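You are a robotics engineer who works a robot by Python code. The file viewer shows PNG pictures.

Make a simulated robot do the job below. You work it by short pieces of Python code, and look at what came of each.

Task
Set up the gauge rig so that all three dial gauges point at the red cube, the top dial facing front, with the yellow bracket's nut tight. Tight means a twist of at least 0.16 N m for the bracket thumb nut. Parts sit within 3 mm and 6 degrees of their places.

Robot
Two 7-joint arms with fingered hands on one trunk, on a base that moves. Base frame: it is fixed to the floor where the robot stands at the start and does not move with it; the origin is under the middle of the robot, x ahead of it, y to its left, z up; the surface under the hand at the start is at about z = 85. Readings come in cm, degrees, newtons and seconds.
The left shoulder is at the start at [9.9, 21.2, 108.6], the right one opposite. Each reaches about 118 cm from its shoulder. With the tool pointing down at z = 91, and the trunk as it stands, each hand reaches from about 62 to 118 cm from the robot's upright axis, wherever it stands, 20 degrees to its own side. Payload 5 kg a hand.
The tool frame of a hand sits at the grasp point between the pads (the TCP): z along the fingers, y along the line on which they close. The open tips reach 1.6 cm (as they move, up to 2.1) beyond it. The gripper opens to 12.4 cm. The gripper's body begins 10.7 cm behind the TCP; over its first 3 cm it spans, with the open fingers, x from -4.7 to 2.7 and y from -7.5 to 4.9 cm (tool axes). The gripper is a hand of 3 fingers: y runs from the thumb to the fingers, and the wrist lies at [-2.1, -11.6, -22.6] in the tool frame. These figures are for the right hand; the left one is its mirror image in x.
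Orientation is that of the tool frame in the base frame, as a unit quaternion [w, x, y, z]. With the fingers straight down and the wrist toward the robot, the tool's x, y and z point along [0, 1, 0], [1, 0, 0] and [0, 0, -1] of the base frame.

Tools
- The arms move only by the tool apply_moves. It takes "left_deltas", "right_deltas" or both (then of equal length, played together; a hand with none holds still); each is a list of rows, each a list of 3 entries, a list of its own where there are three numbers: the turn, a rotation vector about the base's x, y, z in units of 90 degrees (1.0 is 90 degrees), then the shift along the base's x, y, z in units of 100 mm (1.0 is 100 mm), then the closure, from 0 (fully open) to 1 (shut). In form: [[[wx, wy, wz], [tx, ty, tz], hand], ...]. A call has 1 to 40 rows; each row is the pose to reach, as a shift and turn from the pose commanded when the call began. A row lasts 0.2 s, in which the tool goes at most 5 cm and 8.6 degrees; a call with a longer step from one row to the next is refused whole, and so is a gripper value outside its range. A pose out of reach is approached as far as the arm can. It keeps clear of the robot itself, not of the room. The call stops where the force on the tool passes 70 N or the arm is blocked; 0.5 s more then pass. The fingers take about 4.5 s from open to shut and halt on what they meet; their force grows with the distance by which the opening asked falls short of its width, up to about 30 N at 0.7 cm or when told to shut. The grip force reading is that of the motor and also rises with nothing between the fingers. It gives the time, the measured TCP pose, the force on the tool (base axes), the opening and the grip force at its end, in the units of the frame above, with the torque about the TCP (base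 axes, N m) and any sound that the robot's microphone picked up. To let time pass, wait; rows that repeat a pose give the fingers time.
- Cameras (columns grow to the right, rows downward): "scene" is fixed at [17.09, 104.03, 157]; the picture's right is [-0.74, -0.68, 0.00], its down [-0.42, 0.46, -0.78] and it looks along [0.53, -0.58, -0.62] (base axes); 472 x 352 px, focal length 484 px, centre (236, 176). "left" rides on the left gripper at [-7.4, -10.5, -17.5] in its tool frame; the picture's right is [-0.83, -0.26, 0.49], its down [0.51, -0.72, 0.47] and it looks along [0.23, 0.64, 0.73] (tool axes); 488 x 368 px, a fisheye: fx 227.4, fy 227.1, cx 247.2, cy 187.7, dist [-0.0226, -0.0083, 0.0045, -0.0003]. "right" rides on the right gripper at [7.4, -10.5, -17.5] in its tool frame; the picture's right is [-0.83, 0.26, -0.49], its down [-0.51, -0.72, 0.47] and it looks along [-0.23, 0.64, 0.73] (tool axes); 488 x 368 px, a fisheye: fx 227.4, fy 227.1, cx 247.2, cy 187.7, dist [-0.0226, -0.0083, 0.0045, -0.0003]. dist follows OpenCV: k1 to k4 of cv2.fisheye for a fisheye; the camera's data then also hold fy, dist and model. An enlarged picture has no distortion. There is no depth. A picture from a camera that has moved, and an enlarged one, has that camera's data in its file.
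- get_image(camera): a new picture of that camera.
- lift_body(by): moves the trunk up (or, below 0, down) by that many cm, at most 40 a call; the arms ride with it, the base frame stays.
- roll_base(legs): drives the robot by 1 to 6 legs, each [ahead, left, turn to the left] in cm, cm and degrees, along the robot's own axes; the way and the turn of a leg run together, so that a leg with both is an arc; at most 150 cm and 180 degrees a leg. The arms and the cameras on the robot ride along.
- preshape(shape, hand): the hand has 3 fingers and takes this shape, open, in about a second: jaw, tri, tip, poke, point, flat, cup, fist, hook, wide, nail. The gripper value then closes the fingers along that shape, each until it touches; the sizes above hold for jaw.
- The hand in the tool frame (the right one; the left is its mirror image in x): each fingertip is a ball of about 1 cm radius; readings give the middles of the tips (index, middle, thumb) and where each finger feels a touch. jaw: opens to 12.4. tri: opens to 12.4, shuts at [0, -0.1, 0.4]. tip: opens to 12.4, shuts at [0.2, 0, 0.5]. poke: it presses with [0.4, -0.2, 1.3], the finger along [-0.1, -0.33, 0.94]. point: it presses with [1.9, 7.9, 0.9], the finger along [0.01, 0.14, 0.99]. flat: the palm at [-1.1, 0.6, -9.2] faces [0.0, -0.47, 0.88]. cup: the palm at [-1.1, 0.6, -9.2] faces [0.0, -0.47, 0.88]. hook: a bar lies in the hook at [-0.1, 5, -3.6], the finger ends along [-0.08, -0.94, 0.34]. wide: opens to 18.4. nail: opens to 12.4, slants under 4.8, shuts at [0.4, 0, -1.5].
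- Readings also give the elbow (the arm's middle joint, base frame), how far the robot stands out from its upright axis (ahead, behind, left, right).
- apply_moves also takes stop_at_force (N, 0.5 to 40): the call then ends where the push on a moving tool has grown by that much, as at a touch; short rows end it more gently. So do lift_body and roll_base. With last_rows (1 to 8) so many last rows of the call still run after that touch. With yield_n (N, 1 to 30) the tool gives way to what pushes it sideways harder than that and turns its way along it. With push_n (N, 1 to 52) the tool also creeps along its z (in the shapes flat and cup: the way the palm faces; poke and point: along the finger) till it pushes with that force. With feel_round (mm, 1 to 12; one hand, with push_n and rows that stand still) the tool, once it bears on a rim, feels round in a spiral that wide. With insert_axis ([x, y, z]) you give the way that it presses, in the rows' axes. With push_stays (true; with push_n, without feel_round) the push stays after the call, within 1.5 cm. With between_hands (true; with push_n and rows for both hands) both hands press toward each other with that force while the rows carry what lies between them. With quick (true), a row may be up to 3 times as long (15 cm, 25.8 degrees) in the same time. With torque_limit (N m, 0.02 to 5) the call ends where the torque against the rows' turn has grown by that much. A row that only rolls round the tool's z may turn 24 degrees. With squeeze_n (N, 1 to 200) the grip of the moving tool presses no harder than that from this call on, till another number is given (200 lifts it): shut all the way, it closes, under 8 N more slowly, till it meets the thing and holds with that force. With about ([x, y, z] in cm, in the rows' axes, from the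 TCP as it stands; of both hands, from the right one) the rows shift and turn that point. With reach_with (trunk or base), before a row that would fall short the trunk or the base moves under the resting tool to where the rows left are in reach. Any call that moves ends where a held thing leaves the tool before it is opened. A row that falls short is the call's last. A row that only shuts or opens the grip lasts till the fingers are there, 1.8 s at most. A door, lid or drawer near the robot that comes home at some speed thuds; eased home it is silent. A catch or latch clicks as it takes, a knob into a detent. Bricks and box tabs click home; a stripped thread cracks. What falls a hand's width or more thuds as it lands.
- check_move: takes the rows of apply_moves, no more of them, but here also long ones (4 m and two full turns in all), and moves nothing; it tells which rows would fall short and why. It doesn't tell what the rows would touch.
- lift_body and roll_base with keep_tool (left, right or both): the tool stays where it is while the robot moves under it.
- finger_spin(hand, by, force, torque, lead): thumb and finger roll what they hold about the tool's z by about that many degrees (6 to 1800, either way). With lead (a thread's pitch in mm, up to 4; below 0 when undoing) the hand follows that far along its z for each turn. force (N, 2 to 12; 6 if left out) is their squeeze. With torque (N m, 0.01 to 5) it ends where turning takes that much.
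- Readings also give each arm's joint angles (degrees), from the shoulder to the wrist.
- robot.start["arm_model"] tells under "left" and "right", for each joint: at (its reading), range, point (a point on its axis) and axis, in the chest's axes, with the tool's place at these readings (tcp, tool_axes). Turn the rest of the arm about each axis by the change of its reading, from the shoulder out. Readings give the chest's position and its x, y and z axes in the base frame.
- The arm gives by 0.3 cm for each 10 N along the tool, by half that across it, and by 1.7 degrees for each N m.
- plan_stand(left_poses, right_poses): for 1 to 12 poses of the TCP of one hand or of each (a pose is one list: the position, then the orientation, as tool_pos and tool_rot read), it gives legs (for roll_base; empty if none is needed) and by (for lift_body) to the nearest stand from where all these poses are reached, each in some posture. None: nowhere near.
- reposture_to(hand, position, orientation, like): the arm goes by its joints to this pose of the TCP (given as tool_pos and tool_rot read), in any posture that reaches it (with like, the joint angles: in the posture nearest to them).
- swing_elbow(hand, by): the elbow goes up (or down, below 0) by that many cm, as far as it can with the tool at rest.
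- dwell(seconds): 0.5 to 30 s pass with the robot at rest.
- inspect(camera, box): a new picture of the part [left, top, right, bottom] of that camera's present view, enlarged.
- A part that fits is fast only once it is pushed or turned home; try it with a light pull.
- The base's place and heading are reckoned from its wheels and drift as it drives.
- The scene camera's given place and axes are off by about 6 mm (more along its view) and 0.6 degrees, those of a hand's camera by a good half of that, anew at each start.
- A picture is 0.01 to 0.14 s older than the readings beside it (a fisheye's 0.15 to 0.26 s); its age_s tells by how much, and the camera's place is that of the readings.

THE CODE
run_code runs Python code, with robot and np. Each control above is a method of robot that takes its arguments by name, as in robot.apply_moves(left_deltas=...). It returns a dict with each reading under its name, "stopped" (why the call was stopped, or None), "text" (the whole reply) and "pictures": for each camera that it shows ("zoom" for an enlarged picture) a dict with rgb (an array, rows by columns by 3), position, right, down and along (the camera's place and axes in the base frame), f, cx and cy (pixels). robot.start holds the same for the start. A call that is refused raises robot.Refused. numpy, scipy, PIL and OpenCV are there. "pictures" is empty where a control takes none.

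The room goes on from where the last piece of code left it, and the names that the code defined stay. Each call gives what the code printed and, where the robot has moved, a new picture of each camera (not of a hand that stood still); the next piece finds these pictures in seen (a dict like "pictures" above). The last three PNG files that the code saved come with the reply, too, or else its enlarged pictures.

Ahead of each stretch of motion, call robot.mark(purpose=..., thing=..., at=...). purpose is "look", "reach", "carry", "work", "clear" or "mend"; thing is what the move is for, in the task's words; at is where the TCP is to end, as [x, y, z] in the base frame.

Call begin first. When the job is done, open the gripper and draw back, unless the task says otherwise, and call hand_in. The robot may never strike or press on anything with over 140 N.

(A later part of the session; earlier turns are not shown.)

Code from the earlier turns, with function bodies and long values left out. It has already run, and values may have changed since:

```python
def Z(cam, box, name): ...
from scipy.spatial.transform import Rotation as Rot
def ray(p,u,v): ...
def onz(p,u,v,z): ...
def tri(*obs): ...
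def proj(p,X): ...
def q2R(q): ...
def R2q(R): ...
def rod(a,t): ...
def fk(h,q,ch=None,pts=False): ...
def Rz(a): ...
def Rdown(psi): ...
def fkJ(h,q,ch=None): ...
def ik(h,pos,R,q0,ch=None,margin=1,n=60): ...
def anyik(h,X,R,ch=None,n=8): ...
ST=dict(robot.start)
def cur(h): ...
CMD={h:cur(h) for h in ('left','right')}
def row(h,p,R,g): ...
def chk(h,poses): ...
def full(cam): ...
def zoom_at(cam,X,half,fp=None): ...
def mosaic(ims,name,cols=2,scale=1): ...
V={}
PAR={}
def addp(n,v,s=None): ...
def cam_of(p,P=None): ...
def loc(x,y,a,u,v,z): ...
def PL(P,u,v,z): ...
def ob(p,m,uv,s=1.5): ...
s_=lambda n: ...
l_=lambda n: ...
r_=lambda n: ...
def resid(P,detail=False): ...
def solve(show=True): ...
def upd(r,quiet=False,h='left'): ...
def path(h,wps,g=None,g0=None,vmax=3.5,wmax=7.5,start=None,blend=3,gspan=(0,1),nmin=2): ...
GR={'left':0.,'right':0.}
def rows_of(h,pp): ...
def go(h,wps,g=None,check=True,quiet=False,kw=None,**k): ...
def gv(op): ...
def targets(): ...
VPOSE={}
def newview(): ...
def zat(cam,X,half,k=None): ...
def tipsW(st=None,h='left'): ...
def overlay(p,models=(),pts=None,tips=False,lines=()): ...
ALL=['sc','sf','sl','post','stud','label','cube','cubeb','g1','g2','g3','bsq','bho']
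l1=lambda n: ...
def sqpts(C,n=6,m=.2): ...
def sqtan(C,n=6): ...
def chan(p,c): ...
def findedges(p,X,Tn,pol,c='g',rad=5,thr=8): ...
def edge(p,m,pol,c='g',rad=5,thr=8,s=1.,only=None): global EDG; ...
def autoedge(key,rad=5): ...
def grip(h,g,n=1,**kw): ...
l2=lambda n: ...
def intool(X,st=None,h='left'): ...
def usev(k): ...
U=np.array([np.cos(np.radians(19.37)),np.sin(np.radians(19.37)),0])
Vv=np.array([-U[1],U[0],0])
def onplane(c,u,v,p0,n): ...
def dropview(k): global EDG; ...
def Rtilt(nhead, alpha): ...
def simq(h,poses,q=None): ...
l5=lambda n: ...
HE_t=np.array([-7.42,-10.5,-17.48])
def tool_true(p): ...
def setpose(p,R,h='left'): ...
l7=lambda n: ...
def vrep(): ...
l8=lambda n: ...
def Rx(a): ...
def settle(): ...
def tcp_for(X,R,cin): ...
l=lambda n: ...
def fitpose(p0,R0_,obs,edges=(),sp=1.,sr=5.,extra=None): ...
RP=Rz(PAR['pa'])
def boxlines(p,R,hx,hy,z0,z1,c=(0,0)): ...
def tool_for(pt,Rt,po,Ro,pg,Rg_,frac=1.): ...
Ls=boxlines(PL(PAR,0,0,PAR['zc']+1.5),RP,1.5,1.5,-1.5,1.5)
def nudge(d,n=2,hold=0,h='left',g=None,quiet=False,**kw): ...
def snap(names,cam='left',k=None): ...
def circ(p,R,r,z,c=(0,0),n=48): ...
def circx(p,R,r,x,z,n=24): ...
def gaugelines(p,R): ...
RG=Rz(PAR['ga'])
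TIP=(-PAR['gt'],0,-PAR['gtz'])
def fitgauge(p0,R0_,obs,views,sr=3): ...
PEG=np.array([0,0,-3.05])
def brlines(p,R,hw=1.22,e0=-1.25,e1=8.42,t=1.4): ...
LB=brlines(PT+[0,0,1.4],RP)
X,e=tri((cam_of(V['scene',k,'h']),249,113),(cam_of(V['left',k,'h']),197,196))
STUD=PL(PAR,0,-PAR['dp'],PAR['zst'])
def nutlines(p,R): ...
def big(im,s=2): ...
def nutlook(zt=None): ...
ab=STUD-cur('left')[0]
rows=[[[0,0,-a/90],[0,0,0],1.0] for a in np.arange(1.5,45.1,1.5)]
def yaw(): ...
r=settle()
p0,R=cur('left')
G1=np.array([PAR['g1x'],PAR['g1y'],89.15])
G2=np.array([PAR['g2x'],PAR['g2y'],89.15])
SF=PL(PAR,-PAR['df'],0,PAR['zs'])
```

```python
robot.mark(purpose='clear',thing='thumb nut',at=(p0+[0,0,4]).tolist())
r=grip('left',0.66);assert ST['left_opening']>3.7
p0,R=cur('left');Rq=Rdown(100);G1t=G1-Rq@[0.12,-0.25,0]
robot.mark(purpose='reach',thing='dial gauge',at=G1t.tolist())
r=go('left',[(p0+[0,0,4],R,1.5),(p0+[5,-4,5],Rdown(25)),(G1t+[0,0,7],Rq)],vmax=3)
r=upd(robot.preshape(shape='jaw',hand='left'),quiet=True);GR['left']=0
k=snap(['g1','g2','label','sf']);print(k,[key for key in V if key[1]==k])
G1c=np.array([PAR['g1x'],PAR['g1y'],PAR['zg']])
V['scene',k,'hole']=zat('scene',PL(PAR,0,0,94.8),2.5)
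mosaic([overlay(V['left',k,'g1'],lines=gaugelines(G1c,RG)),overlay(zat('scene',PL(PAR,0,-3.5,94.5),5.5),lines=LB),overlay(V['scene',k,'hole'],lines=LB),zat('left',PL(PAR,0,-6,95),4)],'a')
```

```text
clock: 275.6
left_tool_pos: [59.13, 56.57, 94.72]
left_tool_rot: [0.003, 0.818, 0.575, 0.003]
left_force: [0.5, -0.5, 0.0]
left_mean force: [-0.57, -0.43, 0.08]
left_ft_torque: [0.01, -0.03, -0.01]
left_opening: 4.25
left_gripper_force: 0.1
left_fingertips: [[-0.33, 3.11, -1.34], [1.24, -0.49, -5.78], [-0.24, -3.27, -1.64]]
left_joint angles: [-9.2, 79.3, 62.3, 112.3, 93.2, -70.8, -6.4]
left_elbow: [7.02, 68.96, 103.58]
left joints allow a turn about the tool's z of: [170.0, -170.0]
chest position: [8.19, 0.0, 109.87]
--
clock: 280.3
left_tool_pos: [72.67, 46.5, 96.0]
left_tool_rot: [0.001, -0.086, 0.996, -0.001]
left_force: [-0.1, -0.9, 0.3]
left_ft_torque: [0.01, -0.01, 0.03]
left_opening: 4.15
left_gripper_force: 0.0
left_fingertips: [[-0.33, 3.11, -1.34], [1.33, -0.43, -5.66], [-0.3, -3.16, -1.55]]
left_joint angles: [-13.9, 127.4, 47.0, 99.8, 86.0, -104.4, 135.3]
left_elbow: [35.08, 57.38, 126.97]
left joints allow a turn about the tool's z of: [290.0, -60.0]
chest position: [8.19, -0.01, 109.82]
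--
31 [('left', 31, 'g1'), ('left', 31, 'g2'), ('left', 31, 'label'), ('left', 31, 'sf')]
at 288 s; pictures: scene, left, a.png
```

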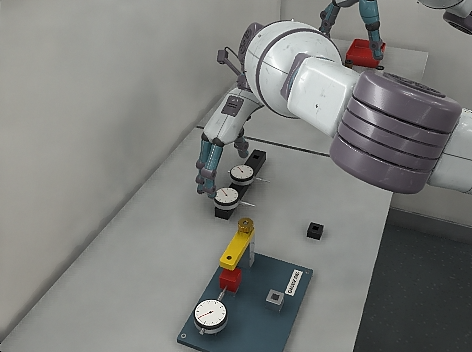

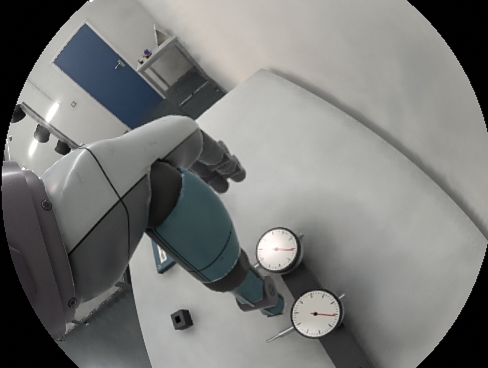

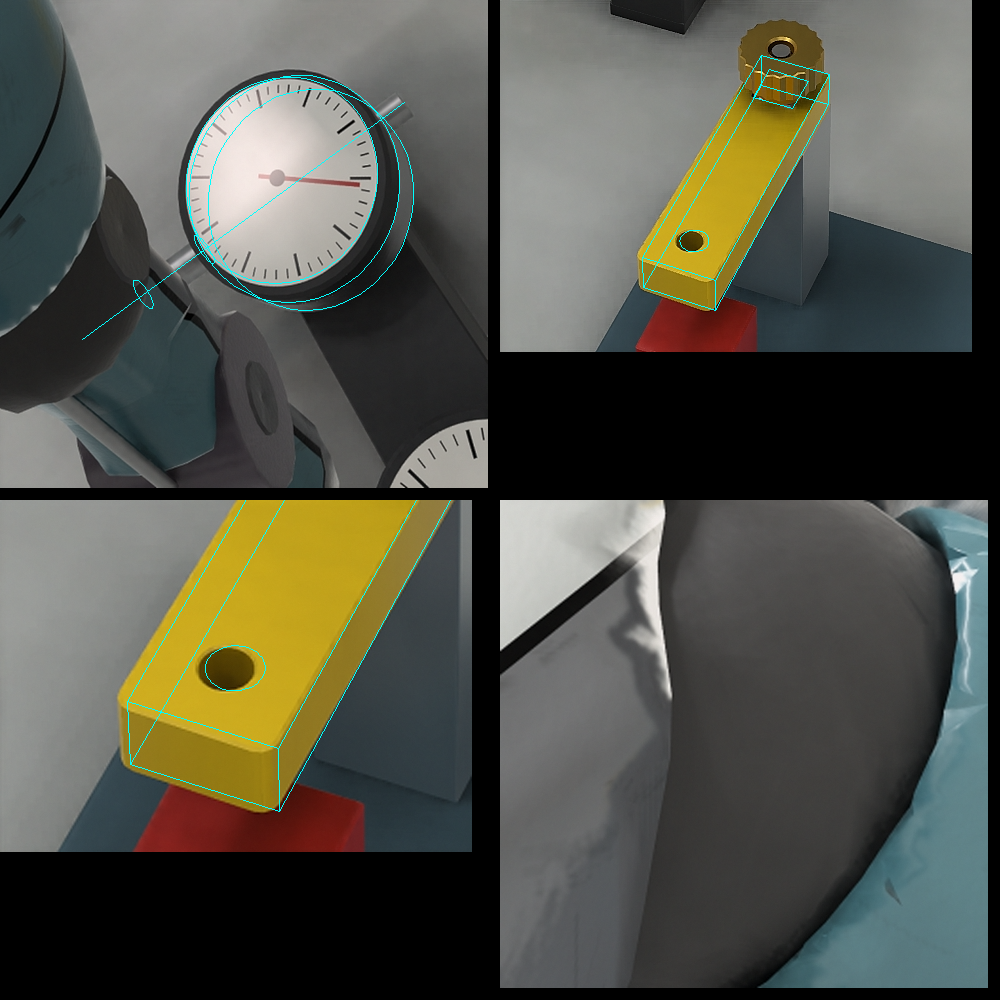

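```python
usev(k);ob(V['left',k,'g1'],'g1',[(277,177),None])
for n in('g1','g2'):print(autoedge(('left',k,n),6))
solve(False);pt,Rt=tool_true(V['left',k,'g1']);print(pt,cur('left')[0]);setpose(pt,Rt)
G1t=np.array([PAR['g1x'],PAR['g1y'],89.15])-Rq@[0.12,-0.25,0]
r=go('left',[(G1t+[0,0,2.0],Rq,.55),(G1t,Rq,.6)],g=gv(6.8),gspan=(0,.7),kw=dict(stop_at_force=6))
assert r['stopped'] is None
r=grip('left',1.0,n=2,squeeze_n=14)
k=snap(['g1']);print(k)
mosaic([overlay(V['left',k,'g1'],lines=gaugelines(G1c,RG)),overlay(zat('scene',G1c,5),lines=gaugelines(G1c,RG))],'a')
```

```text
[24]
[24]
[72.524 46.42  96.13 ] [72.67 46.51 95.98]
clock: 293.3
left_tool_pos: [72.89, 46.65, 89.26]
left_tool_rot: [0.0, -0.089, 0.996, -0.001]
left_force: [0.4, 0.3, 0.4]
left_ft_torque: [-0.02, 0.0, 0.02]
left_opening: 6.9
left_gripper_force: 0.0
left_fingertips: [[-0.86, 4.36, 0.55], [1.51, 4.3, 0.51], [0.0, -4.5, 0.44]]
left_joint angles: [-17.4, 128.5, 42.9, 100.4, 84.9, -98.2, 139.1]
left_elbow: [37.12, 56.94, 125.17]
left joints allow a turn about the tool's z of: [290.0, -60.0]
chest position: [8.21, 0.06, 109.92]
--
clock: 295.1
left_tool_pos: [72.88, 46.65, 89.23]
left_tool_rot: [0.0, -0.089, 0.996, -0.001]
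left_force: [0.0, -0.5, -0.8]
left_mean force: [-0.25, 0.0, 0.02]
left_ft_torque: [0.01, -0.01, 0.02]
left_opening: 4.72
left_gripper_force: 14.6
left_fingertips: [[-0.86, 3.21, 0.52], [1.63, 3.16, 0.38], [0.04, -3.64, 0.42]]
left_touch: [[-0.68, 2.48, 0.55], [1.31, 2.43, 0.47], [0.09, -2.75, 0.44]]
left_joint angles: [-17.4, 128.5, 42.9, 100.4, 84.9, -98.2, 139.1]
left_elbow: [37.12, 56.94, 125.17]
left joints allow a turn about the tool's z of: [290.0, -60.0]
chest position: [8.2, 0.06, 109.92]
--
32
at 295 s; pictures: scene, left, a.png
```

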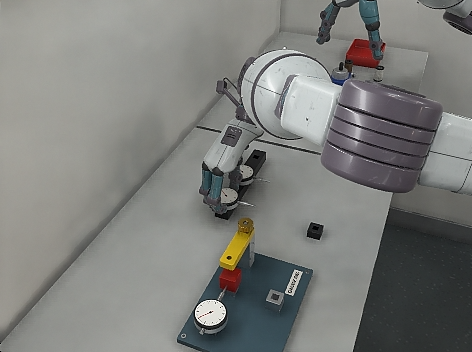

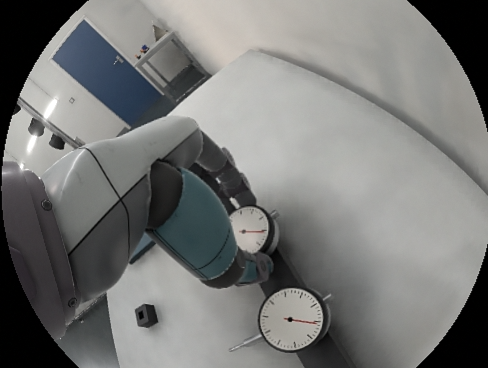

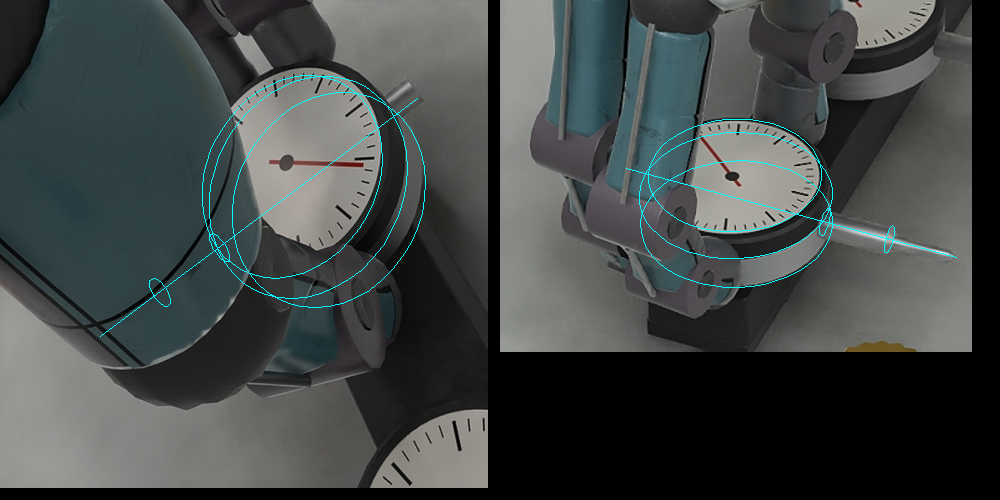

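```python
p0,R=cur('left');gin=np.array([0.22,-0.22,0.02]);Rf=Rdown(-80)
hov=tcp_for(PL(PAR,-8.5,0,92.6),Rf,gin)
robot.mark(purpose='carry',thing='dial gauge',at=(hov-[0,0,2.2]).tolist())
r=go('left',[(p0+[0,0,2.4],R,.7),(PL(PAR,7,-20,97),Rdown(85)),(PL(PAR,-7,-15,101),Rdown(10)),(PL(PAR,-11,-3,100),Rdown(-66)),(hov-1.5*U+[0,0,1.5],Rf),(hov,Rf,1.2)],vmax=2.8,wmax=7.3)
settle()
k=snap(['g2','label']);print(k,[key for key in V if key[1]==k])
X=PL(PAR,-6.5,0,91.5)
V['scene',k,'h']=zat('scene',X,5);V['left',k,'h']=zat('left',X-1.5*U,5,k)
mosaic([overlay(V['scene',k,'h'],['sf']),overlay(V['left',k,'h'],['sf']),overlay(V['left',k,'label'],ALL),overlay(V['left',k,'g2'],ALL)],'a')
```

```text
left hand would fall short: row 30 (row 30: joint 1, 6 at its end (1 is at the shoulder); short by 0.8 cm and 189.0 degrees; another posture of the arm reaches the last pose; with reach_with the robot looks for a place from which the rows are in reach)
left fingertips at the last pose, as now bent (base frame): [[47.7, 56.5, 92.0], [50.1, 57.0, 92.1], [47.4, 63.4, 92.1]]
Traceback (most recent call last):
  File "code71", line 5, in <module>
    r=go('left',[(p0+[0,0,2.4],R,.7),(PL(PAR,7,-20,97),Rdown(85)),(PL(PAR,-7,-15,101),Rdown(10)),(PL(PAR,-11,-3,100),Rdown(-66)),(hov-1.5*U+[0,0,1.5],Rf),(hov,Rf,1.2)],vmax=2.8,wmax=7.3)
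  File "code12", line 33, in go
    print(c['text']);raise RuntimeError('not in reach')
                     ^^^^^^^^^^^^^^^^^^^^^^^^^^^^^^^^^^
RuntimeError: not in reach
at 295 s; pictures: scene
```

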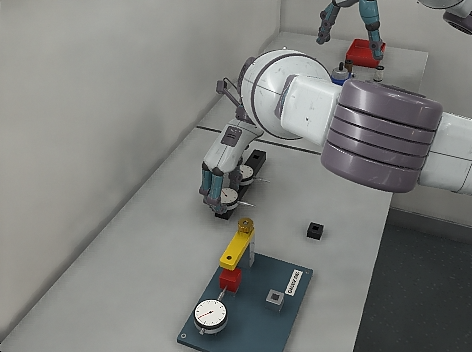

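```python
def rows_of(h,pp):
    CMD[h]=cur(h);rows=[row(h,*x) for x in pp];prev=np.zeros(3)
    for r_ in rows:
        w=np.array(r_[0]);n=np.linalg.norm(w)
        if n>1e-6:
            w2=w-4*w/n
            if np.linalg.norm(w2-prev)<np.linalg.norm(w-prev):w=w2
        r_[0]=w.tolist();prev=w
    return rows
r=go('left',[(p0+[0,0,2.4],R,.7),(PL(PAR,7,-20,97),Rdown(85)),(PL(PAR,-7,-15,101),Rdown(10)),(PL(PAR,-11,-3,100),Rdown(-66)),(hov-1.5*U+[0,0,1.5],Rf),(hov,Rf,1.2)],vmax=2.8,wmax=7.3)
settle()
k=snap(['g2','label']);print(k,[key for key in V if key[1]==k])
X=PL(PAR,-6.5,0,91.5)
V['scene',k,'h']=zat('scene',X,5);V['left',k,'h']=zat('left',X-1.5*U,5,k)
mosaic([overlay(V['scene',k,'h'],['sf']),overlay(V['left',k,'h'],['sf']),overlay(V['left',k,'label'],ALL),overlay(V['left',k,'g2'],ALL)],'a')
```

```text
clock: 302.0
left_tool_pos: [47.93, 59.88, 92.54]
left_tool_rot: [0.002, 0.996, 0.088, 0.001]
left_force: [-0.4, 0.4, -1.9]
left_ft_torque: [-0.03, 0.06, 0.0]
left_opening: 4.66
left_gripper_force: 14.1
left_fingertips: [[-0.77, 3.21, 0.52], [1.46, 3.21, 0.55], [0.04, -3.64, 0.42]]
left_touch: [[-0.61, 2.44, 0.5], [1.4, 2.5, 0.53], [0.05, -2.79, 0.4]]
left_joint angles: [13.3, 72.8, 46.4, 101.9, 116.0, -104.1, -67.6]
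left_elbow: [7.27, 67.33, 97.34]
left joints allow a turn about the tool's z of: [40.0, -160.0]
chest position: [8.28, -0.0, 110.03]
--
33 [('left', 33, 'g2'), ('left', 33, 'label')]
at 302 s; pictures: scene, left, a.png
```

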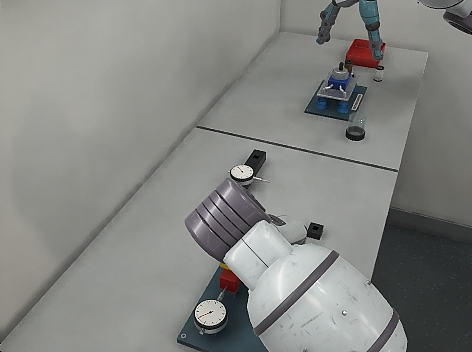

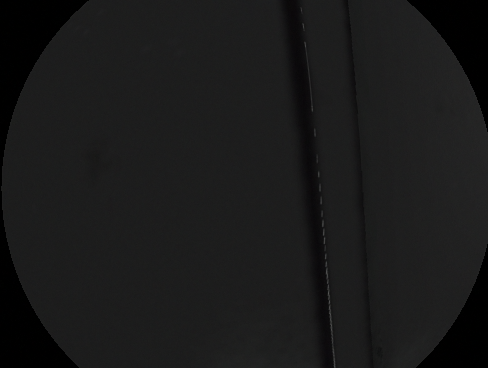

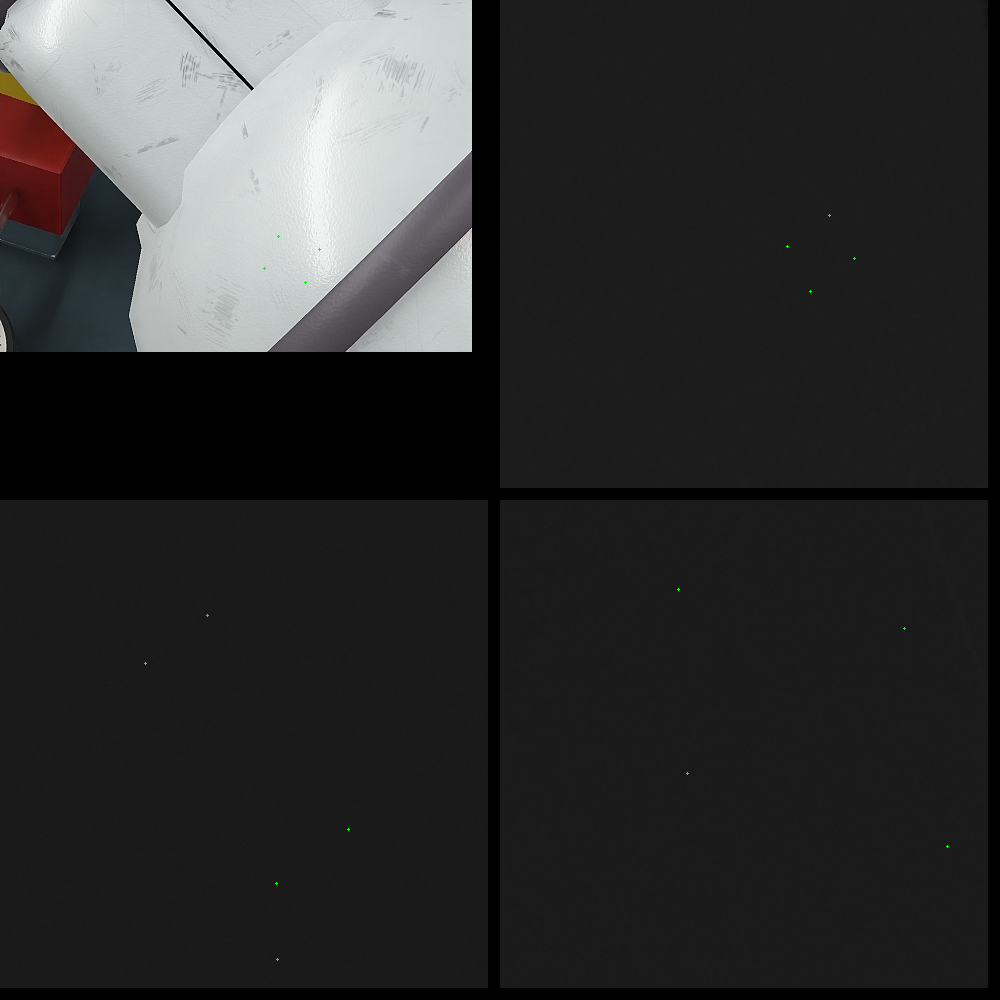

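```python
def camgap(q,ch):
    p,R,J,P=fkJ('left',q,ch);c=p+R@HE_t;a=P[5]-P[4];a/=np.linalg.norm(a);d=c-P[5]
    return round(float(-d@a),1),round(float(np.linalg.norm(d-a*(d@a))),1)
ch=(np.array(ST['chest position']),np.array(ST['chest axes']).T)
for kk in(0,8,10,12,33):print(kk,camgap(np.array(VPOSE[kk]['left_joint angles']),ch))
q=np.array(ST['left_joint angles']);p,R=fk('left',q,ch)
for i in range(16):
    _,_,J,P=fkJ('left',q,ch);n=np.linalg.svd(J)[2][-1]
    if fkJ('left',q+n,ch)[3][3][2]<P[3][2]:n=-n
    print(q.round(),P[3].round(1),camgap(q,ch))
    q,e=ik('left',p,R,q+6*n,ch)
```

```text
0 (-0.7, 10.8)
8 (8.7, 6.6)
10 (5.3, 9.5)
12 (5.6, 9.3)
33 (10.5, 2.7)
[  13.   73.   46.  102.  116. -104.  -68.] [ 7.7 67.7 97.1] (10.5, 2.7)
[   9.   74.   49.  102.  117. -102.  -68.] [ 7.1 67.9 98.4] (10.5, 2.9)
[   4.   75.   52.  102.  118. -101.  -69.] [ 6.7 68.1 99.5] (10.4, 3.1)
[  -1.   76.   56.  102.  119. -100.  -70.] [  6.3  68.3 100.5] (10.4, 3.3)
[ -5.  77.  59. 102. 120. -98. -71.] [  5.9  68.4 101.5] (10.3, 3.4)
[-10.  77.  62. 102. 121. -97. -71.] [  5.7  68.5 102.4] (10.3, 3.6)
[-14.  78.  66. 102. 122. -96. -72.] [  5.4  68.6 103.2] (10.2, 3.7)
[-19.  78.  69. 102. 123. -95. -73.] [  5.2  68.7 104. ] (10.2, 3.9)
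[-24.  78.  73. 102. 123. -94. -73.] [  5.   68.7 104.8] (10.1, 4.0)
[-28.  79.  77. 102. 124. -93. -74.] [  4.8  68.8 105.5] (10.0, 4.1)
[-33.  79.  80. 102. 125. -93. -74.] [  4.7  68.8 106.2] (10.0, 4.3)
[-37.  79.  84. 102. 125. -92. -75.] [  4.5  68.8 106.9] (9.9, 4.4)
[-42.  79.  88. 102. 126. -91. -75.] [  4.4  68.8 107.5] (9.9, 4.5)
[-47.  79.  92. 102. 127. -90. -76.] [  4.3  68.8 108.2] (9.8, 4.6)
[-51.  79.  95. 102. 128. -90. -77.] [  4.2  68.8 108.9] (9.8, 4.8)
[-56.  79.  99. 102. 128. -89. -77.] [  4.1  68.8 109.6] (9.7, 4.9)
at 302 s; pictures: none, as the robot has not moved
```

```python
usev(32);ob(V['left',32,'g1'],'g1',[(286,162),None],.7);solve(False);print(autoedge(('left',32,'g1'),5));solve(False)
p32,R32=tool_true(V['left',32,'g1']);G1c=np.array([PAR['g1x'],PAR['g1y'],PAR['zg']])
gin=(G1c-p32)@R32;Rin=R32.T@Rz(PAR['ga']);print('in tool',gin,intool(G1c,VPOSE[32]))
pc_,Rc2=tool_true(V['left',33,'h']);pr,Rr=cur('left');print(pc_,pr)
pt=(pc_+pr)/2;Rt=Rot.from_matrix([Rc2,Rr]).mean().as_matrix()
pg=pt+Rt@gin;Rg_=Rt@Rin;RF=Rz(PAR['pa']+180);SF=PL(PAR,-PAR['df'],0,PAR['zs'])
print('peg end',(pg+Rg_@PEG-SF)@RP,np.degrees(Rot.from_matrix(Rg_@RF.T).as_rotvec()))
setpose(pt,Rt)
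a,Rn=tool_for(pt,Rt,pg+Rg_@PEG,Rg_,SF-0.02*U+[0,0,.55],RF)
r=go('left',[(a,Rn,.3),(a-[0,0,2.0],Rn,.17)],kw=dict(stop_at_force=5))
settle();print(ST['left_mean force'],'face z',(cur('left')[0]+cur('left')[1]@gin)[2],'seated',PAR['zs']+1.83)
```

```text
[14]
in tool [ 0.229 -0.074 -0.025] [ 0.293 -0.263  0.021]
[48.121 59.717 92.6  ] [47.9  59.91 92.58]
peg end [-0.074 -0.169  0.999] [-0.439 -0.272 -0.27 ]
clock: 306.1
left_tool_pos: [47.99, 59.98, 90.22]
left_tool_rot: [0.0, 0.996, 0.088, 0.0]
left_force: [0.2, 0.5, 1.0]
left_ft_torque: [-0.02, 0.01, 0.0]
left_opening: 4.67
left_gripper_force: 14.2
left_fingertips: [[-0.84, 3.06, 0.49], [1.5, 3.09, 0.57], [0.0, -3.69, 0.44]]
left_touch: [[-0.57, 2.54, 0.49], [1.28, 2.4, 0.5], [0.0, -2.86, 0.4]]
left_joint angles: [12.8, 71.9, 45.0, 102.1, 114.4, -103.2, -68.8]
left_elbow: [7.43, 67.32, 96.23]
left joints allow a turn about the tool's z of: [110.0, -160.0]
chest position: [8.27, -0.0, 110.03]
stopped in row 15 (left hand): the force on the tool changed by as much as was asked; the commanded pose now lies on the row's line, as far along as the tool got
--
[-0.29, 0.45, 0.91] face z 90.24537313371081 seated 90.39623777407141
at 307 s; pictures: scene, left
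```

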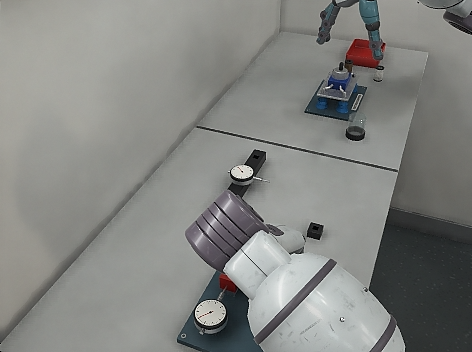

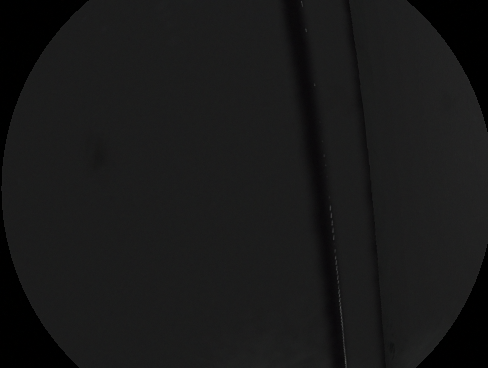

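```python
robot.mark(purpose='work',thing='dial gauge',at=cur('left')[0].tolist())
r=nudge([0,0,-.35],3,hold=1,stop_at_force=10)
robot.mark(purpose='clear',thing='dial gauge',at=(cur('left')[0]+[0,0,6]).tolist())
r=upd(robot.apply_moves(left_deltas=[[[0,0,0],[0,0,.04],1.0],[[0,0,0],[0,0,.04],gv(7)]]),quiet=True);GR['left']=gv(7)
print(ST['left_opening'],ST['left_force'],r.get('left_touch'));assert ST['left_opening']>6.4
st=VPOSE[15];c=cam_of(V['scene',15,'h']);p6=np.array(st['left_tool_pos']);R6=q2R(st['left_tool_rot'])
print('index DIP',intool(onplane(c,42,124,p6+R6@[0.15,0,0],R6[:,0]),st))
RV=lambda a:Rot.from_rotvec(np.radians(a)*Vv).as_matrix()
def Ry(a): return Rot.from_euler('y',a,degrees=True).as_matrix()
p0,R=cur('left');ch=(np.array(ST['chest position']),np.array(ST['chest axes']).T)
for beta,al in((20,0),(20,8),(10,8),(28,8)):
    Rg=Rdown(-70.7+beta)@Ry(-al);Rf=RV(-90)@Rg;print(beta,al)
    seq=[(p0+[0,0,10]-2*U,R),(G2+[0,0,8],Rg),(G2,Rg),(G2+[0,0,10],Rg),(PL(PAR,-5,-18,106),RV(-50)@Rg),(PL(PAR,-5,0,105),Rf),(PL(PAR,-.8,0,102.5),Rf),(PL(PAR,-.8,0,97.8),Rf)]
    q=simq('left',seq);print(camgap(q,ch));CMD['left']=cur('left');print(chk('left',seq)['text'])
```

```text
clock: 307.5
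left_tool_pos: [47.99, 59.93, 90.19]
left_tool_rot: [-0.001, 0.996, 0.088, 0.001]
left_force: [-1.0, 0.5, 6.2]
left_ft_torque: [0.08, 0.0, 0.04]
left_opening: 4.53
left_gripper_force: 14.1
left_fingertips: [[-0.84, 3.06, 0.49], [1.5, 3.09, 0.57], [-0.02, -3.75, 0.46]]
left_touch: [[-0.69, 2.4, 0.5], [1.27, 2.36, 0.48], [-0.04, -2.86, 0.38]]
left_joint angles: [12.8, 71.8, 45.0, 102.2, 114.3, -103.1, -68.8]
left_elbow: [7.43, 67.32, 96.23]
left joints allow a turn about the tool's z of: [110.0, -160.0]
chest position: [8.24, -0.03, 110.03]
--
7.06 [0.8, -1.1, 0.3] None
index DIP [ 0.15   4.102 -1.44 ]
20 0
[  16.   75.   52.  103.  120. -110.  -61.] 0.01 elbow [ 9. 68. 99.] wrist [ 46.  71. 123.] wrist u 67 cam [ 37.  68. 118.]
[ -5. 119.  37.  96. 132. -49. -37.] 0.0 elbow [ 28.  62. 126.] wrist [ 70.  48. 120.] wrist u 82 cam [ 63.  41. 115.]
[-11. 118.  36.  98. 131. -42. -40.] 0.01 elbow [ 30.  62. 123.] wrist [ 70.  48. 112.] wrist u 82 cam [ 63.  41. 107.]
[ -4. 119.  37.  96. 133. -51. -37.] 0.01 elbow [ 28.  62. 126.] wrist [ 70.  48. 122.] wrist u 82 cam [ 63.  41. 117.]
[ 29.  59.  46. 138.  77. -70. -37.] 0.0 elbow [10. 64. 87.] wrist [ 36.  49. 119.] wrist u 50 cam [ 36.  44. 109.]
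[  28.   28.   65.  128.  100.  -60. -105.] 0.0 elbow [ 6. 47. 68.] wrist [ 26.  65. 103.] wrist u 46 cam [33. 62. 94.]
[  30.   28.   60.  123.   98.  -58. -110.] 0.0 elbow [ 8. 46. 68.] wrist [ 30.  66. 101.] wrist u 51 cam [36. 64. 92.]
[  29.   23.   60.  122.  100.  -59. -117.] 0.0 elbow [ 7. 43. 66.] wrist [30. 66. 96.] wrist u 51 cam [36. 64. 87.]
(4.1, 10.1)
every row is in reach
left fingertips at the last pose, as now bent (base frame): [[57.4, 58.7, 98.7], [57.1, 59.4, 101.0], [54.3, 66.9, 96.3]]
20 8
[  16.   75.   52.  103.  120. -110.  -61.] 0.01 elbow [ 9. 68. 99.] wrist [ 46.  71. 123.] wrist u 67 cam [ 37.  68. 118.]
[ -8. 120.  38.  91. 142. -54. -41.] 0.0 elbow [ 30.  61. 126.] wrist [ 72.  50. 119.] wrist u 85 cam [ 65.  43. 116.]
[-14. 119.  37.  92. 141. -48. -44.] 0.01 elbow [ 31.  62. 123.] wrist [ 72.  50. 111.] wrist u 85 cam [ 65.  43. 108.]
[ -7. 121.  38.  91. 142. -56. -40.] 0.01 elbow [ 30.  61. 126.] wrist [ 72.  50. 121.] wrist u 85 cam [ 65.  43. 118.]
[ 31.  63.  45. 134.  84. -72. -36.] 0.0 elbow [11. 65. 89.] wrist [ 38.  51. 121.] wrist u 53 cam [ 36.  46. 112.]
[ 30.  31.  66. 127.  98. -67. -97.] 0.0 elbow [ 7. 49. 70.] wrist [ 26.  66. 106.] wrist u 47 cam [31. 63. 97.]
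[  32.   31.   61.  122.   96.  -65. -101.] 0.0 elbow [ 9. 49. 70.] wrist [ 30.  67. 103.] wrist u 51 cam [35. 64. 94.]
[  31.   27.   60.  121.   97.  -66. -107.] 0.0 elbow [ 8. 45. 67.] wrist [30. 67. 99.] wrist u 51 cam [35. 64. 90.]
(5.8, 9.2)
every row is in reach
left fingertips at the last pose, as now bent (base frame): [[57.3, 58.6, 98.6], [57.3, 59.5, 100.9], [54.3, 66.9, 96.3]]
10 8
[  16.   75.   52.  103.  120. -110.  -61.] 0.01 elbow [ 9. 68. 99.] wrist [ 46.  71. 123.] wrist u 67 cam [ 37.  68. 118.]
[-11. 122.  39.  87. 147. -60. -53.] 0.0 elbow [ 32.  60. 126.] wrist [ 75.  51. 119.] wrist u 87 cam [ 66.  45. 116.]
[-17. 122.  39.  88. 147. -54. -57.] 0.01 elbow [ 33.  61. 123.] wrist [ 75.  51. 111.] wrist u 87 cam [ 66.  45. 108.]
[ -9. 123.  39.  86. 147. -62. -52.] 0.01 elbow [ 32.  60. 126.] wrist [ 75.  51. 121.] wrist u 87 cam [ 66.  45. 118.]
[ 31.  67.  43. 132.  89. -75. -44.] 0.0 elbow [11. 66. 92.] wrist [ 39.  51. 123.] wrist u 54 cam [ 37.  47. 113.]
[  30.   34.   66.  127.   95.  -72. -101.] 0.0 elbow [ 7. 51. 71.] wrist [ 27.  66. 108.] wrist u 47 cam [31. 64. 98.]
[  32.   34.   61.  123.   93.  -70. -105.] 0.0 elbow [ 9. 50. 71.] wrist [ 31.  67. 106.] wrist u 51 cam [35. 65. 96.]
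[  30.   29.   60.  122.   93.  -69. -111.] 0.0 elbow [ 8. 47. 69.] wrist [ 31.  67. 101.] wrist u 51 cam [35. 65. 91.]
(6.0, 9.1)
every row is in reach
left fingertips at the last pose, as now bent (base frame): [[57.3, 58.6, 97.9], [57.5, 59.1, 100.2], [54.2, 67.1, 97.1]]
28 8
[  16.   75.   52.  103.  120. -110.  -61.] 0.01 elbow [ 9. 68. 99.] wrist [ 46.  71. 123.] wrist u 67 cam [ 37.  68. 118.]
[ -6. 119.  36.  94. 136. -50. -30.] 0.0 elbow [ 29.  62. 126.] wrist [ 71.  50. 119.] wrist u 83 cam [ 65.  41. 116.]
[-12. 118.  36.  96. 135. -43. -33.] 0.01 elbow [ 30.  62. 123.] wrist [ 71.  50. 111.] wrist u 83 cam [ 65.  41. 108.]
[ -4. 119.  37.  94. 136. -51. -30.] 0.01 elbow [ 28.  62. 126.] wrist [ 71.  50. 121.] wrist u 83 cam [ 65.  41. 118.]
[ 30.  60.  46. 136.  80. -70. -29.] 0.0 elbow [10. 64. 87.] wrist [ 37.  50. 120.] wrist u 51 cam [ 36.  44. 111.]
[ 30.  29.  66. 127. 100. -63. -93.] 0.0 elbow [ 7. 47. 69.] wrist [ 26.  66. 104.] wrist u 47 cam [32. 62. 96.]
[ 32.  29.  61. 122.  98. -62. -98.] 0.0 elbow [ 9. 47. 69.] wrist [ 30.  67. 102.] wrist u 51 cam [36. 63. 93.]
[  31.   25.   60.  121.   99.  -62. -104.] 0.0 elbow [ 8. 44. 67.] wrist [30. 67. 97.] wrist u 51 cam [36. 63. 89.]
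(5.5, 9.4)
every row is in reach
left fingertips at the last pose, as now bent (base frame): [[57.2, 58.7, 99.3], [57.2, 59.9, 101.4], [54.4, 66.7, 95.7]]
at 309 s; pictures: scene, left
```

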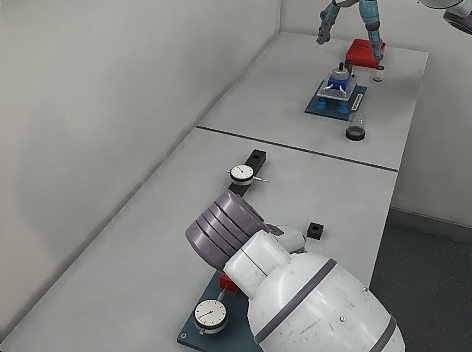

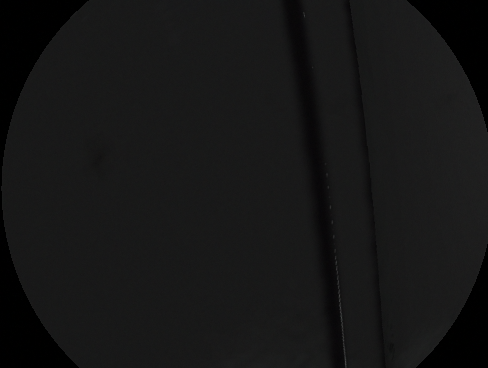

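```python
Rg=Rdown(-70.75+15)@Ry(-14)@Rx(1.5);G2t=np.array([PAR['g2x'],PAR['g2y'],88.55])-Rg@[0.2,-0.25,0.48]
robot.mark(purpose='reach',thing='top dial gauge',at=G2t.tolist())
r=go('left',[(p0+[0,0,4],R,1.6),(PL(PAR,-8.5,-4,100.5),Rdown(-72)),(PL(PAR,-2,-15,102),Rdown(-64)@Ry(-5)),(G2t+[0,0,7]-1.5*U+1.5*Vv,Rg),(G2t+[0,0,3.5],Rg,1.6)],vmax=3)
settle()
k=snap(['g2','label']);print(k,[key for key in V if key[1]==k])
G2c=np.array([PAR['g2x'],PAR['g2y'],PAR['zg']])
LF=gaugelines(SF+[0,0,1.83],RF)
mosaic([overlay(V['left',k,'g2'],lines=gaugelines(G2c,RG)),overlay(zat('scene',PL(PAR,-5,0,89.5),6),lines=LF+Ls)],'a')
```

```text
clock: 313.5
left_tool_pos: [75.68, 37.52, 92.71]
left_tool_rot: [0.021, 0.948, 0.291, -0.125]
left_force: [0.1, 0.4, 0.0]
left_ft_torque: [0.01, -0.04, -0.04]
left_opening: 7.09
left_gripper_force: 0.1
left_fingertips: [[-0.79, 4.52, 0.49], [1.66, 4.43, 0.48], [0.03, -4.58, 0.41]]
left_joint angles: [-17.1, 122.5, 41.9, 85.0, 147.3, -60.5, -48.2]
left_elbow: [33.48, 60.0, 123.32]
left joints allow a turn about the tool's z of: [90.0, -190.0]
chest position: [8.3, 0.01, 109.98]
--
34 [('left', 34, 'g2')]
at 314 s; pictures: scene, left, a.png
```

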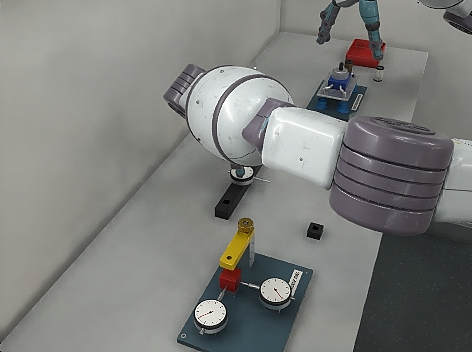

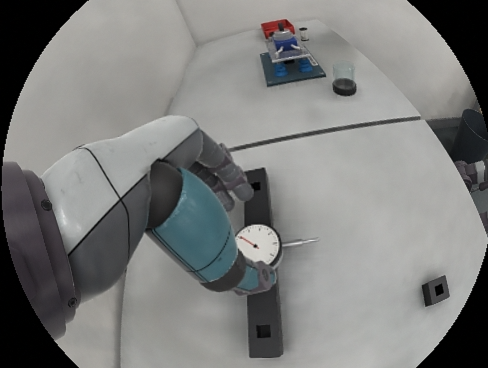

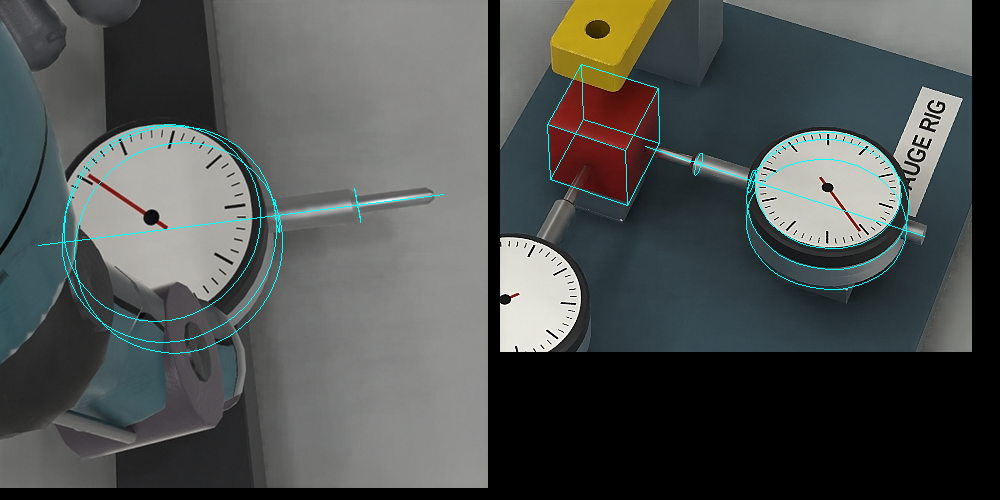

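```python
usev(k);ob(V['left',k,'g2'],'g2',[(151,217),(435,196)],1);solve(False);print(autoedge(('left',k,'g2'),5));solve(False)
pt,Rt=tool_true(V['left',k,'g2']);print(pt,cur('left')[0],G2t);setpose(pt,Rt)
r=go('left',[(G2t+[0,0,1.8],Rg,.5),(G2t,Rg,.4)],g=gv(6.7),kw=dict(stop_at_force=4))
r=grip('left',1.0,n=2,squeeze_n=14)
k=snap(['g2']);print(k)
mosaic([overlay(V['left',k,'g2'],lines=gaugelines(G2c,RG)),overlay(zat('scene',G2c,5),lines=gaugelines(G2c,RG))],'a')
p_,R_=cur('left');print([(p_+R_@np.array(t)).round(2) for t in r['left_touch'] if t is not None])
```

```text
[14]
[75.77  37.576 92.779] [75.66 37.52 92.73] [75.667 37.619 89.058]
clock: 316.7
left_tool_pos: [75.55, 37.69, 89.28]
left_tool_rot: [0.025, 0.949, 0.293, -0.116]
left_force: [0.8, 1.0, 1.8]
left_ft_torque: [-0.06, -0.07, 0.05]
left_opening: 6.78
left_gripper_force: 0.1
left_fingertips: [[-0.82, 4.32, 0.5], [1.54, 4.37, 0.54], [0.02, -4.36, 0.37]]
left_touch: [-, [0.99, 4.06, 1.61], -]
left_joint angles: [-19.6, 121.4, 42.0, 86.1, 146.5, -57.0, -49.5]
left_elbow: [33.64, 60.73, 121.53]
left joints allow a turn about the tool's z of: [100.0, -200.0]
chest position: [8.28, -0.0, 109.98]
stopped in row 10 (left hand): the force on the tool changed by as much as was asked; the commanded pose now lies on the row's line, as far along as the tool got
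--
clock: 318.5
left_tool_pos: [75.53, 37.72, 89.32]
left_tool_rot: [0.025, 0.948, 0.294, -0.118]
left_force: [0.7, -0.1, 2.6]
left_mean force: [0.93, -0.36, 2.37]
left_ft_torque: [-0.09, -0.09, 0.01]
left_opening: 4.83
left_gripper_force: 14.3
left_fingertips: [[-0.92, 3.19, 0.49], [1.69, 3.2, 0.37], [0.06, -3.7, 0.28]]
left_touch: [[-0.59, 2.57, 0.41], [1.35, 2.62, 0.92], [0.06, -2.92, 0.36]]
left_joint angles: [-19.6, 121.3, 42.0, 86.2, 146.5, -57.1, -49.6]
left_elbow: [33.51, 60.76, 121.76]
left joints allow a turn about the tool's z of: [100.0, -200.0]
chest position: [8.27, -0.02, 109.98]
--
35
[array([76.42, 35.22, 89.01]), array([77.89, 36.19, 88.05]), array([73.86, 40.12, 89.02])]
at 319 s; pictures: scene, left, a.png
```

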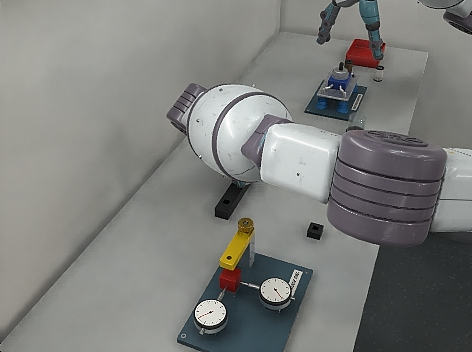

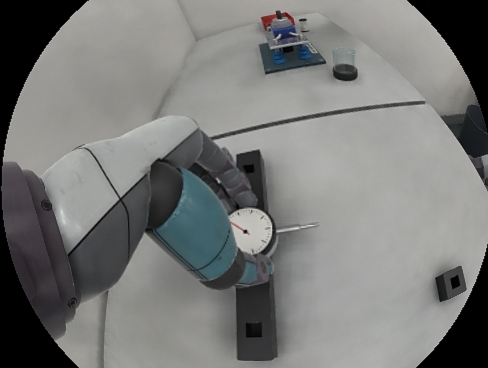

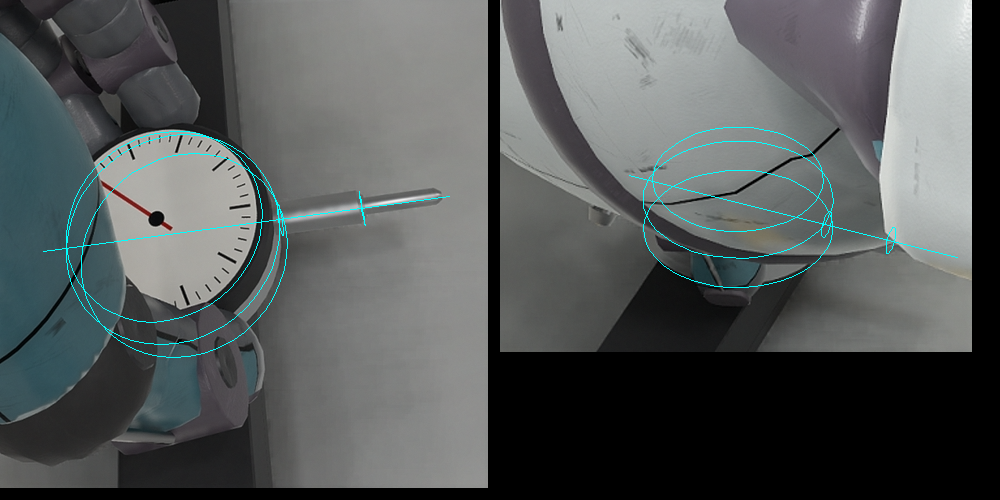

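```python
Rg=Rdown(-70.75+15)@Ry(-6);G2t=np.array([PAR['g2x'],PAR['g2y'],88.7])-Rg@[0.2,-0.25,0.48];G2t[2]=89.17
robot.mark(purpose='mend',thing='top dial gauge',at=G2t.tolist())
r=upd(robot.apply_moves(left_deltas=[[[0,0,0],[0,0,.008],gv(6.3)]]),quiet=True);GR['left']=gv(6.3)
r=go('left',[(G2t,Rg)],wmax=2.5,kw=dict(stop_at_force=5))
r=grip('left',1.0,n=2,squeeze_n=14)
k=snap(['g2']);print(k);kg2=k
mosaic([overlay(V['left',k,'g2'],lines=gaugelines(G2c,RG))],'a',cols=1)
p_,R_=cur('left');print([(p_+R_@np.array(t)).round(2) for t in r['left_touch'] if t is not None])
```

```text
clock: 321.2
left_tool_pos: [75.52, 37.56, 89.11]
left_tool_rot: [0.016, 0.955, 0.291, -0.049]
left_force: [-0.3, 0.3, 0.8]
left_ft_torque: [0.02, -0.04, 0.0]
left_opening: 6.31
left_gripper_force: 0.0
left_fingertips: [[-0.76, 4.11, 0.54], [1.63, 4.07, 0.35], [0.02, -4.16, 0.35]]
left_joint angles: [-16.4, 119.1, 40.5, 91.9, 140.1, -50.1, -49.1]
left_elbow: [31.72, 61.73, 121.94]
left joints allow a turn about the tool's z of: [140.0, -50.0]
chest position: [8.28, 0.01, 109.98]
--
clock: 323.0
left_tool_pos: [75.54, 37.53, 89.13]
left_tool_rot: [0.017, 0.955, 0.291, -0.049]
left_force: [-0.1, -0.3, -0.2]
left_mean force: [-0.06, 0.07, 0.08]
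left_ft_torque: [0.03, 0.0, 0.04]
left_opening: 4.54
left_gripper_force: 14.2
left_fingertips: [[-0.84, 2.99, 0.46], [1.67, 3.01, 0.54], [-0.04, -3.82, 0.31]]
left_touch: [[-0.66, 2.33, 0.53], [1.33, 2.35, 0.54], [0.16, -3.13, 0.33]]
left_joint angles: [-16.4, 119.1, 40.5, 91.9, 140.1, -50.1, -49.1]
left_elbow: [31.72, 61.73, 121.94]
left joints allow a turn about the tool's z of: [140.0, -50.0]
chest position: [8.29, -0.01, 109.98]
--
36
[array([76.25, 35.2 , 88.68]), array([77.9 , 36.28, 88.46]), array([73.9 , 40.2 , 88.77])]
at 323 s; pictures: scene, left, a.png
```

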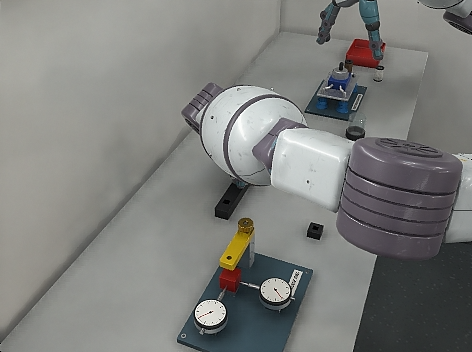

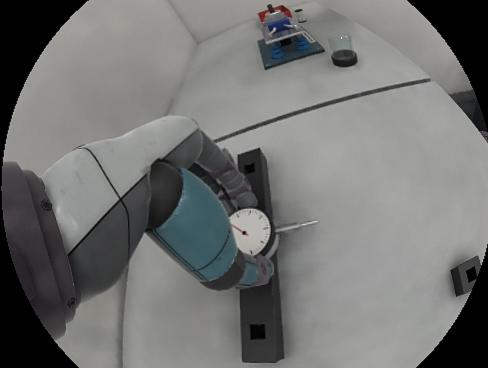

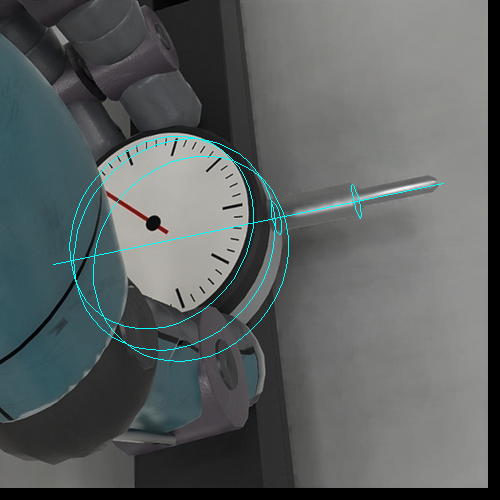

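```python
usev(k);ob(V['left',k,'g2'],'g2',[(153,223),(439,184)],1);solve(False);print(autoedge(('left',k,'g2'),5));solve(False)
pt,Rt=tool_true(V['left',k,'g2']);G2c=np.array([PAR['g2x'],PAR['g2y'],PAR['zg']]);RG=Rz(PAR['ga']);RP=Rz(PAR['pa'])
gin=(G2c-pt)@Rt;Rin=Rt.T@RG;print(gin);setpose(pt,Rt)
HOLE=onz(cam_of(V['scene',31,'hole']),226,168,PAR['zp']+1.4);print('hole',(HOLE-PL(PAR,0,0,0))@RP)
RT=RP@Ry(-90);Rf=RT@Rin.T
face=HOLE+[0,0,.9]-RT@TIP;hov=face-Rf@gin
robot.mark(purpose='carry',thing='top dial gauge',at=(hov-[0,0,4.9]).tolist())
r=go('left',[(pt+[0,0,2.4],Rt,.7),(PL(PAR,8,-28,98),RV(-10)@Rt),(PL(PAR,0,-17,105.5),RV(-50)@Rt),(PL(PAR,-2,-3,106.3),RV(3)@Rf),(hov+[0,0,1.8],Rf,2),(hov,Rf,1)],vmax=2.4,wmax=6)
settle()
k=snap(['label','post']);print(k,[key for key in V if key[1]==k])
V['scene',k,'h']=zat('scene',HOLE+[0,0,5],5.2);V['left',k,'h']=zat('left',HOLE+[0,0,5],6.5,k);V['left',k,'t']=zat('left',HOLE+[0,0,1],2.8,k)
mosaic([overlay(V['scene',k,'h'],pts=[HOLE]),overlay(V['left',k,'h'],pts=[HOLE]),overlay(V['left',k,'t'],pts=[HOLE]),overlay(V['left',k,'label'],ALL)],'a')
```

```text
[13]
[ 0.166 -0.294 -0.117]
hole [ 0.132  0.052 95.005]
clock: 328.3
left_tool_pos: [55.53, 62.29, 102.7]
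left_tool_rot: [-0.018, 0.713, 0.21, 0.669]
left_force: [0.2, 0.3, -0.5]
left_ft_torque: [-0.02, 0.0, 0.04]
left_opening: 4.49
left_gripper_force: 14.6
left_fingertips: [[-0.91, 2.89, 0.44], [1.67, 3.01, 0.54], [-0.04, -3.82, 0.31]]
left_touch: [[-0.55, 2.27, 0.53], [1.29, 2.25, 0.49], [0.13, -3.07, 0.42]]
left_joint angles: [22.8, 36.2, 60.1, 123.3, 98.9, -56.7, -105.6]
left_elbow: [3.03, 51.89, 72.56]
left joints allow a turn about the tool's z of: [190.0, -210.0]
chest position: [8.3, 0.01, 109.98]
--
37 [('left', 37, 'label'), ('left', 37, 'post')]
at 329 s; pictures: scene, left, a.png
```

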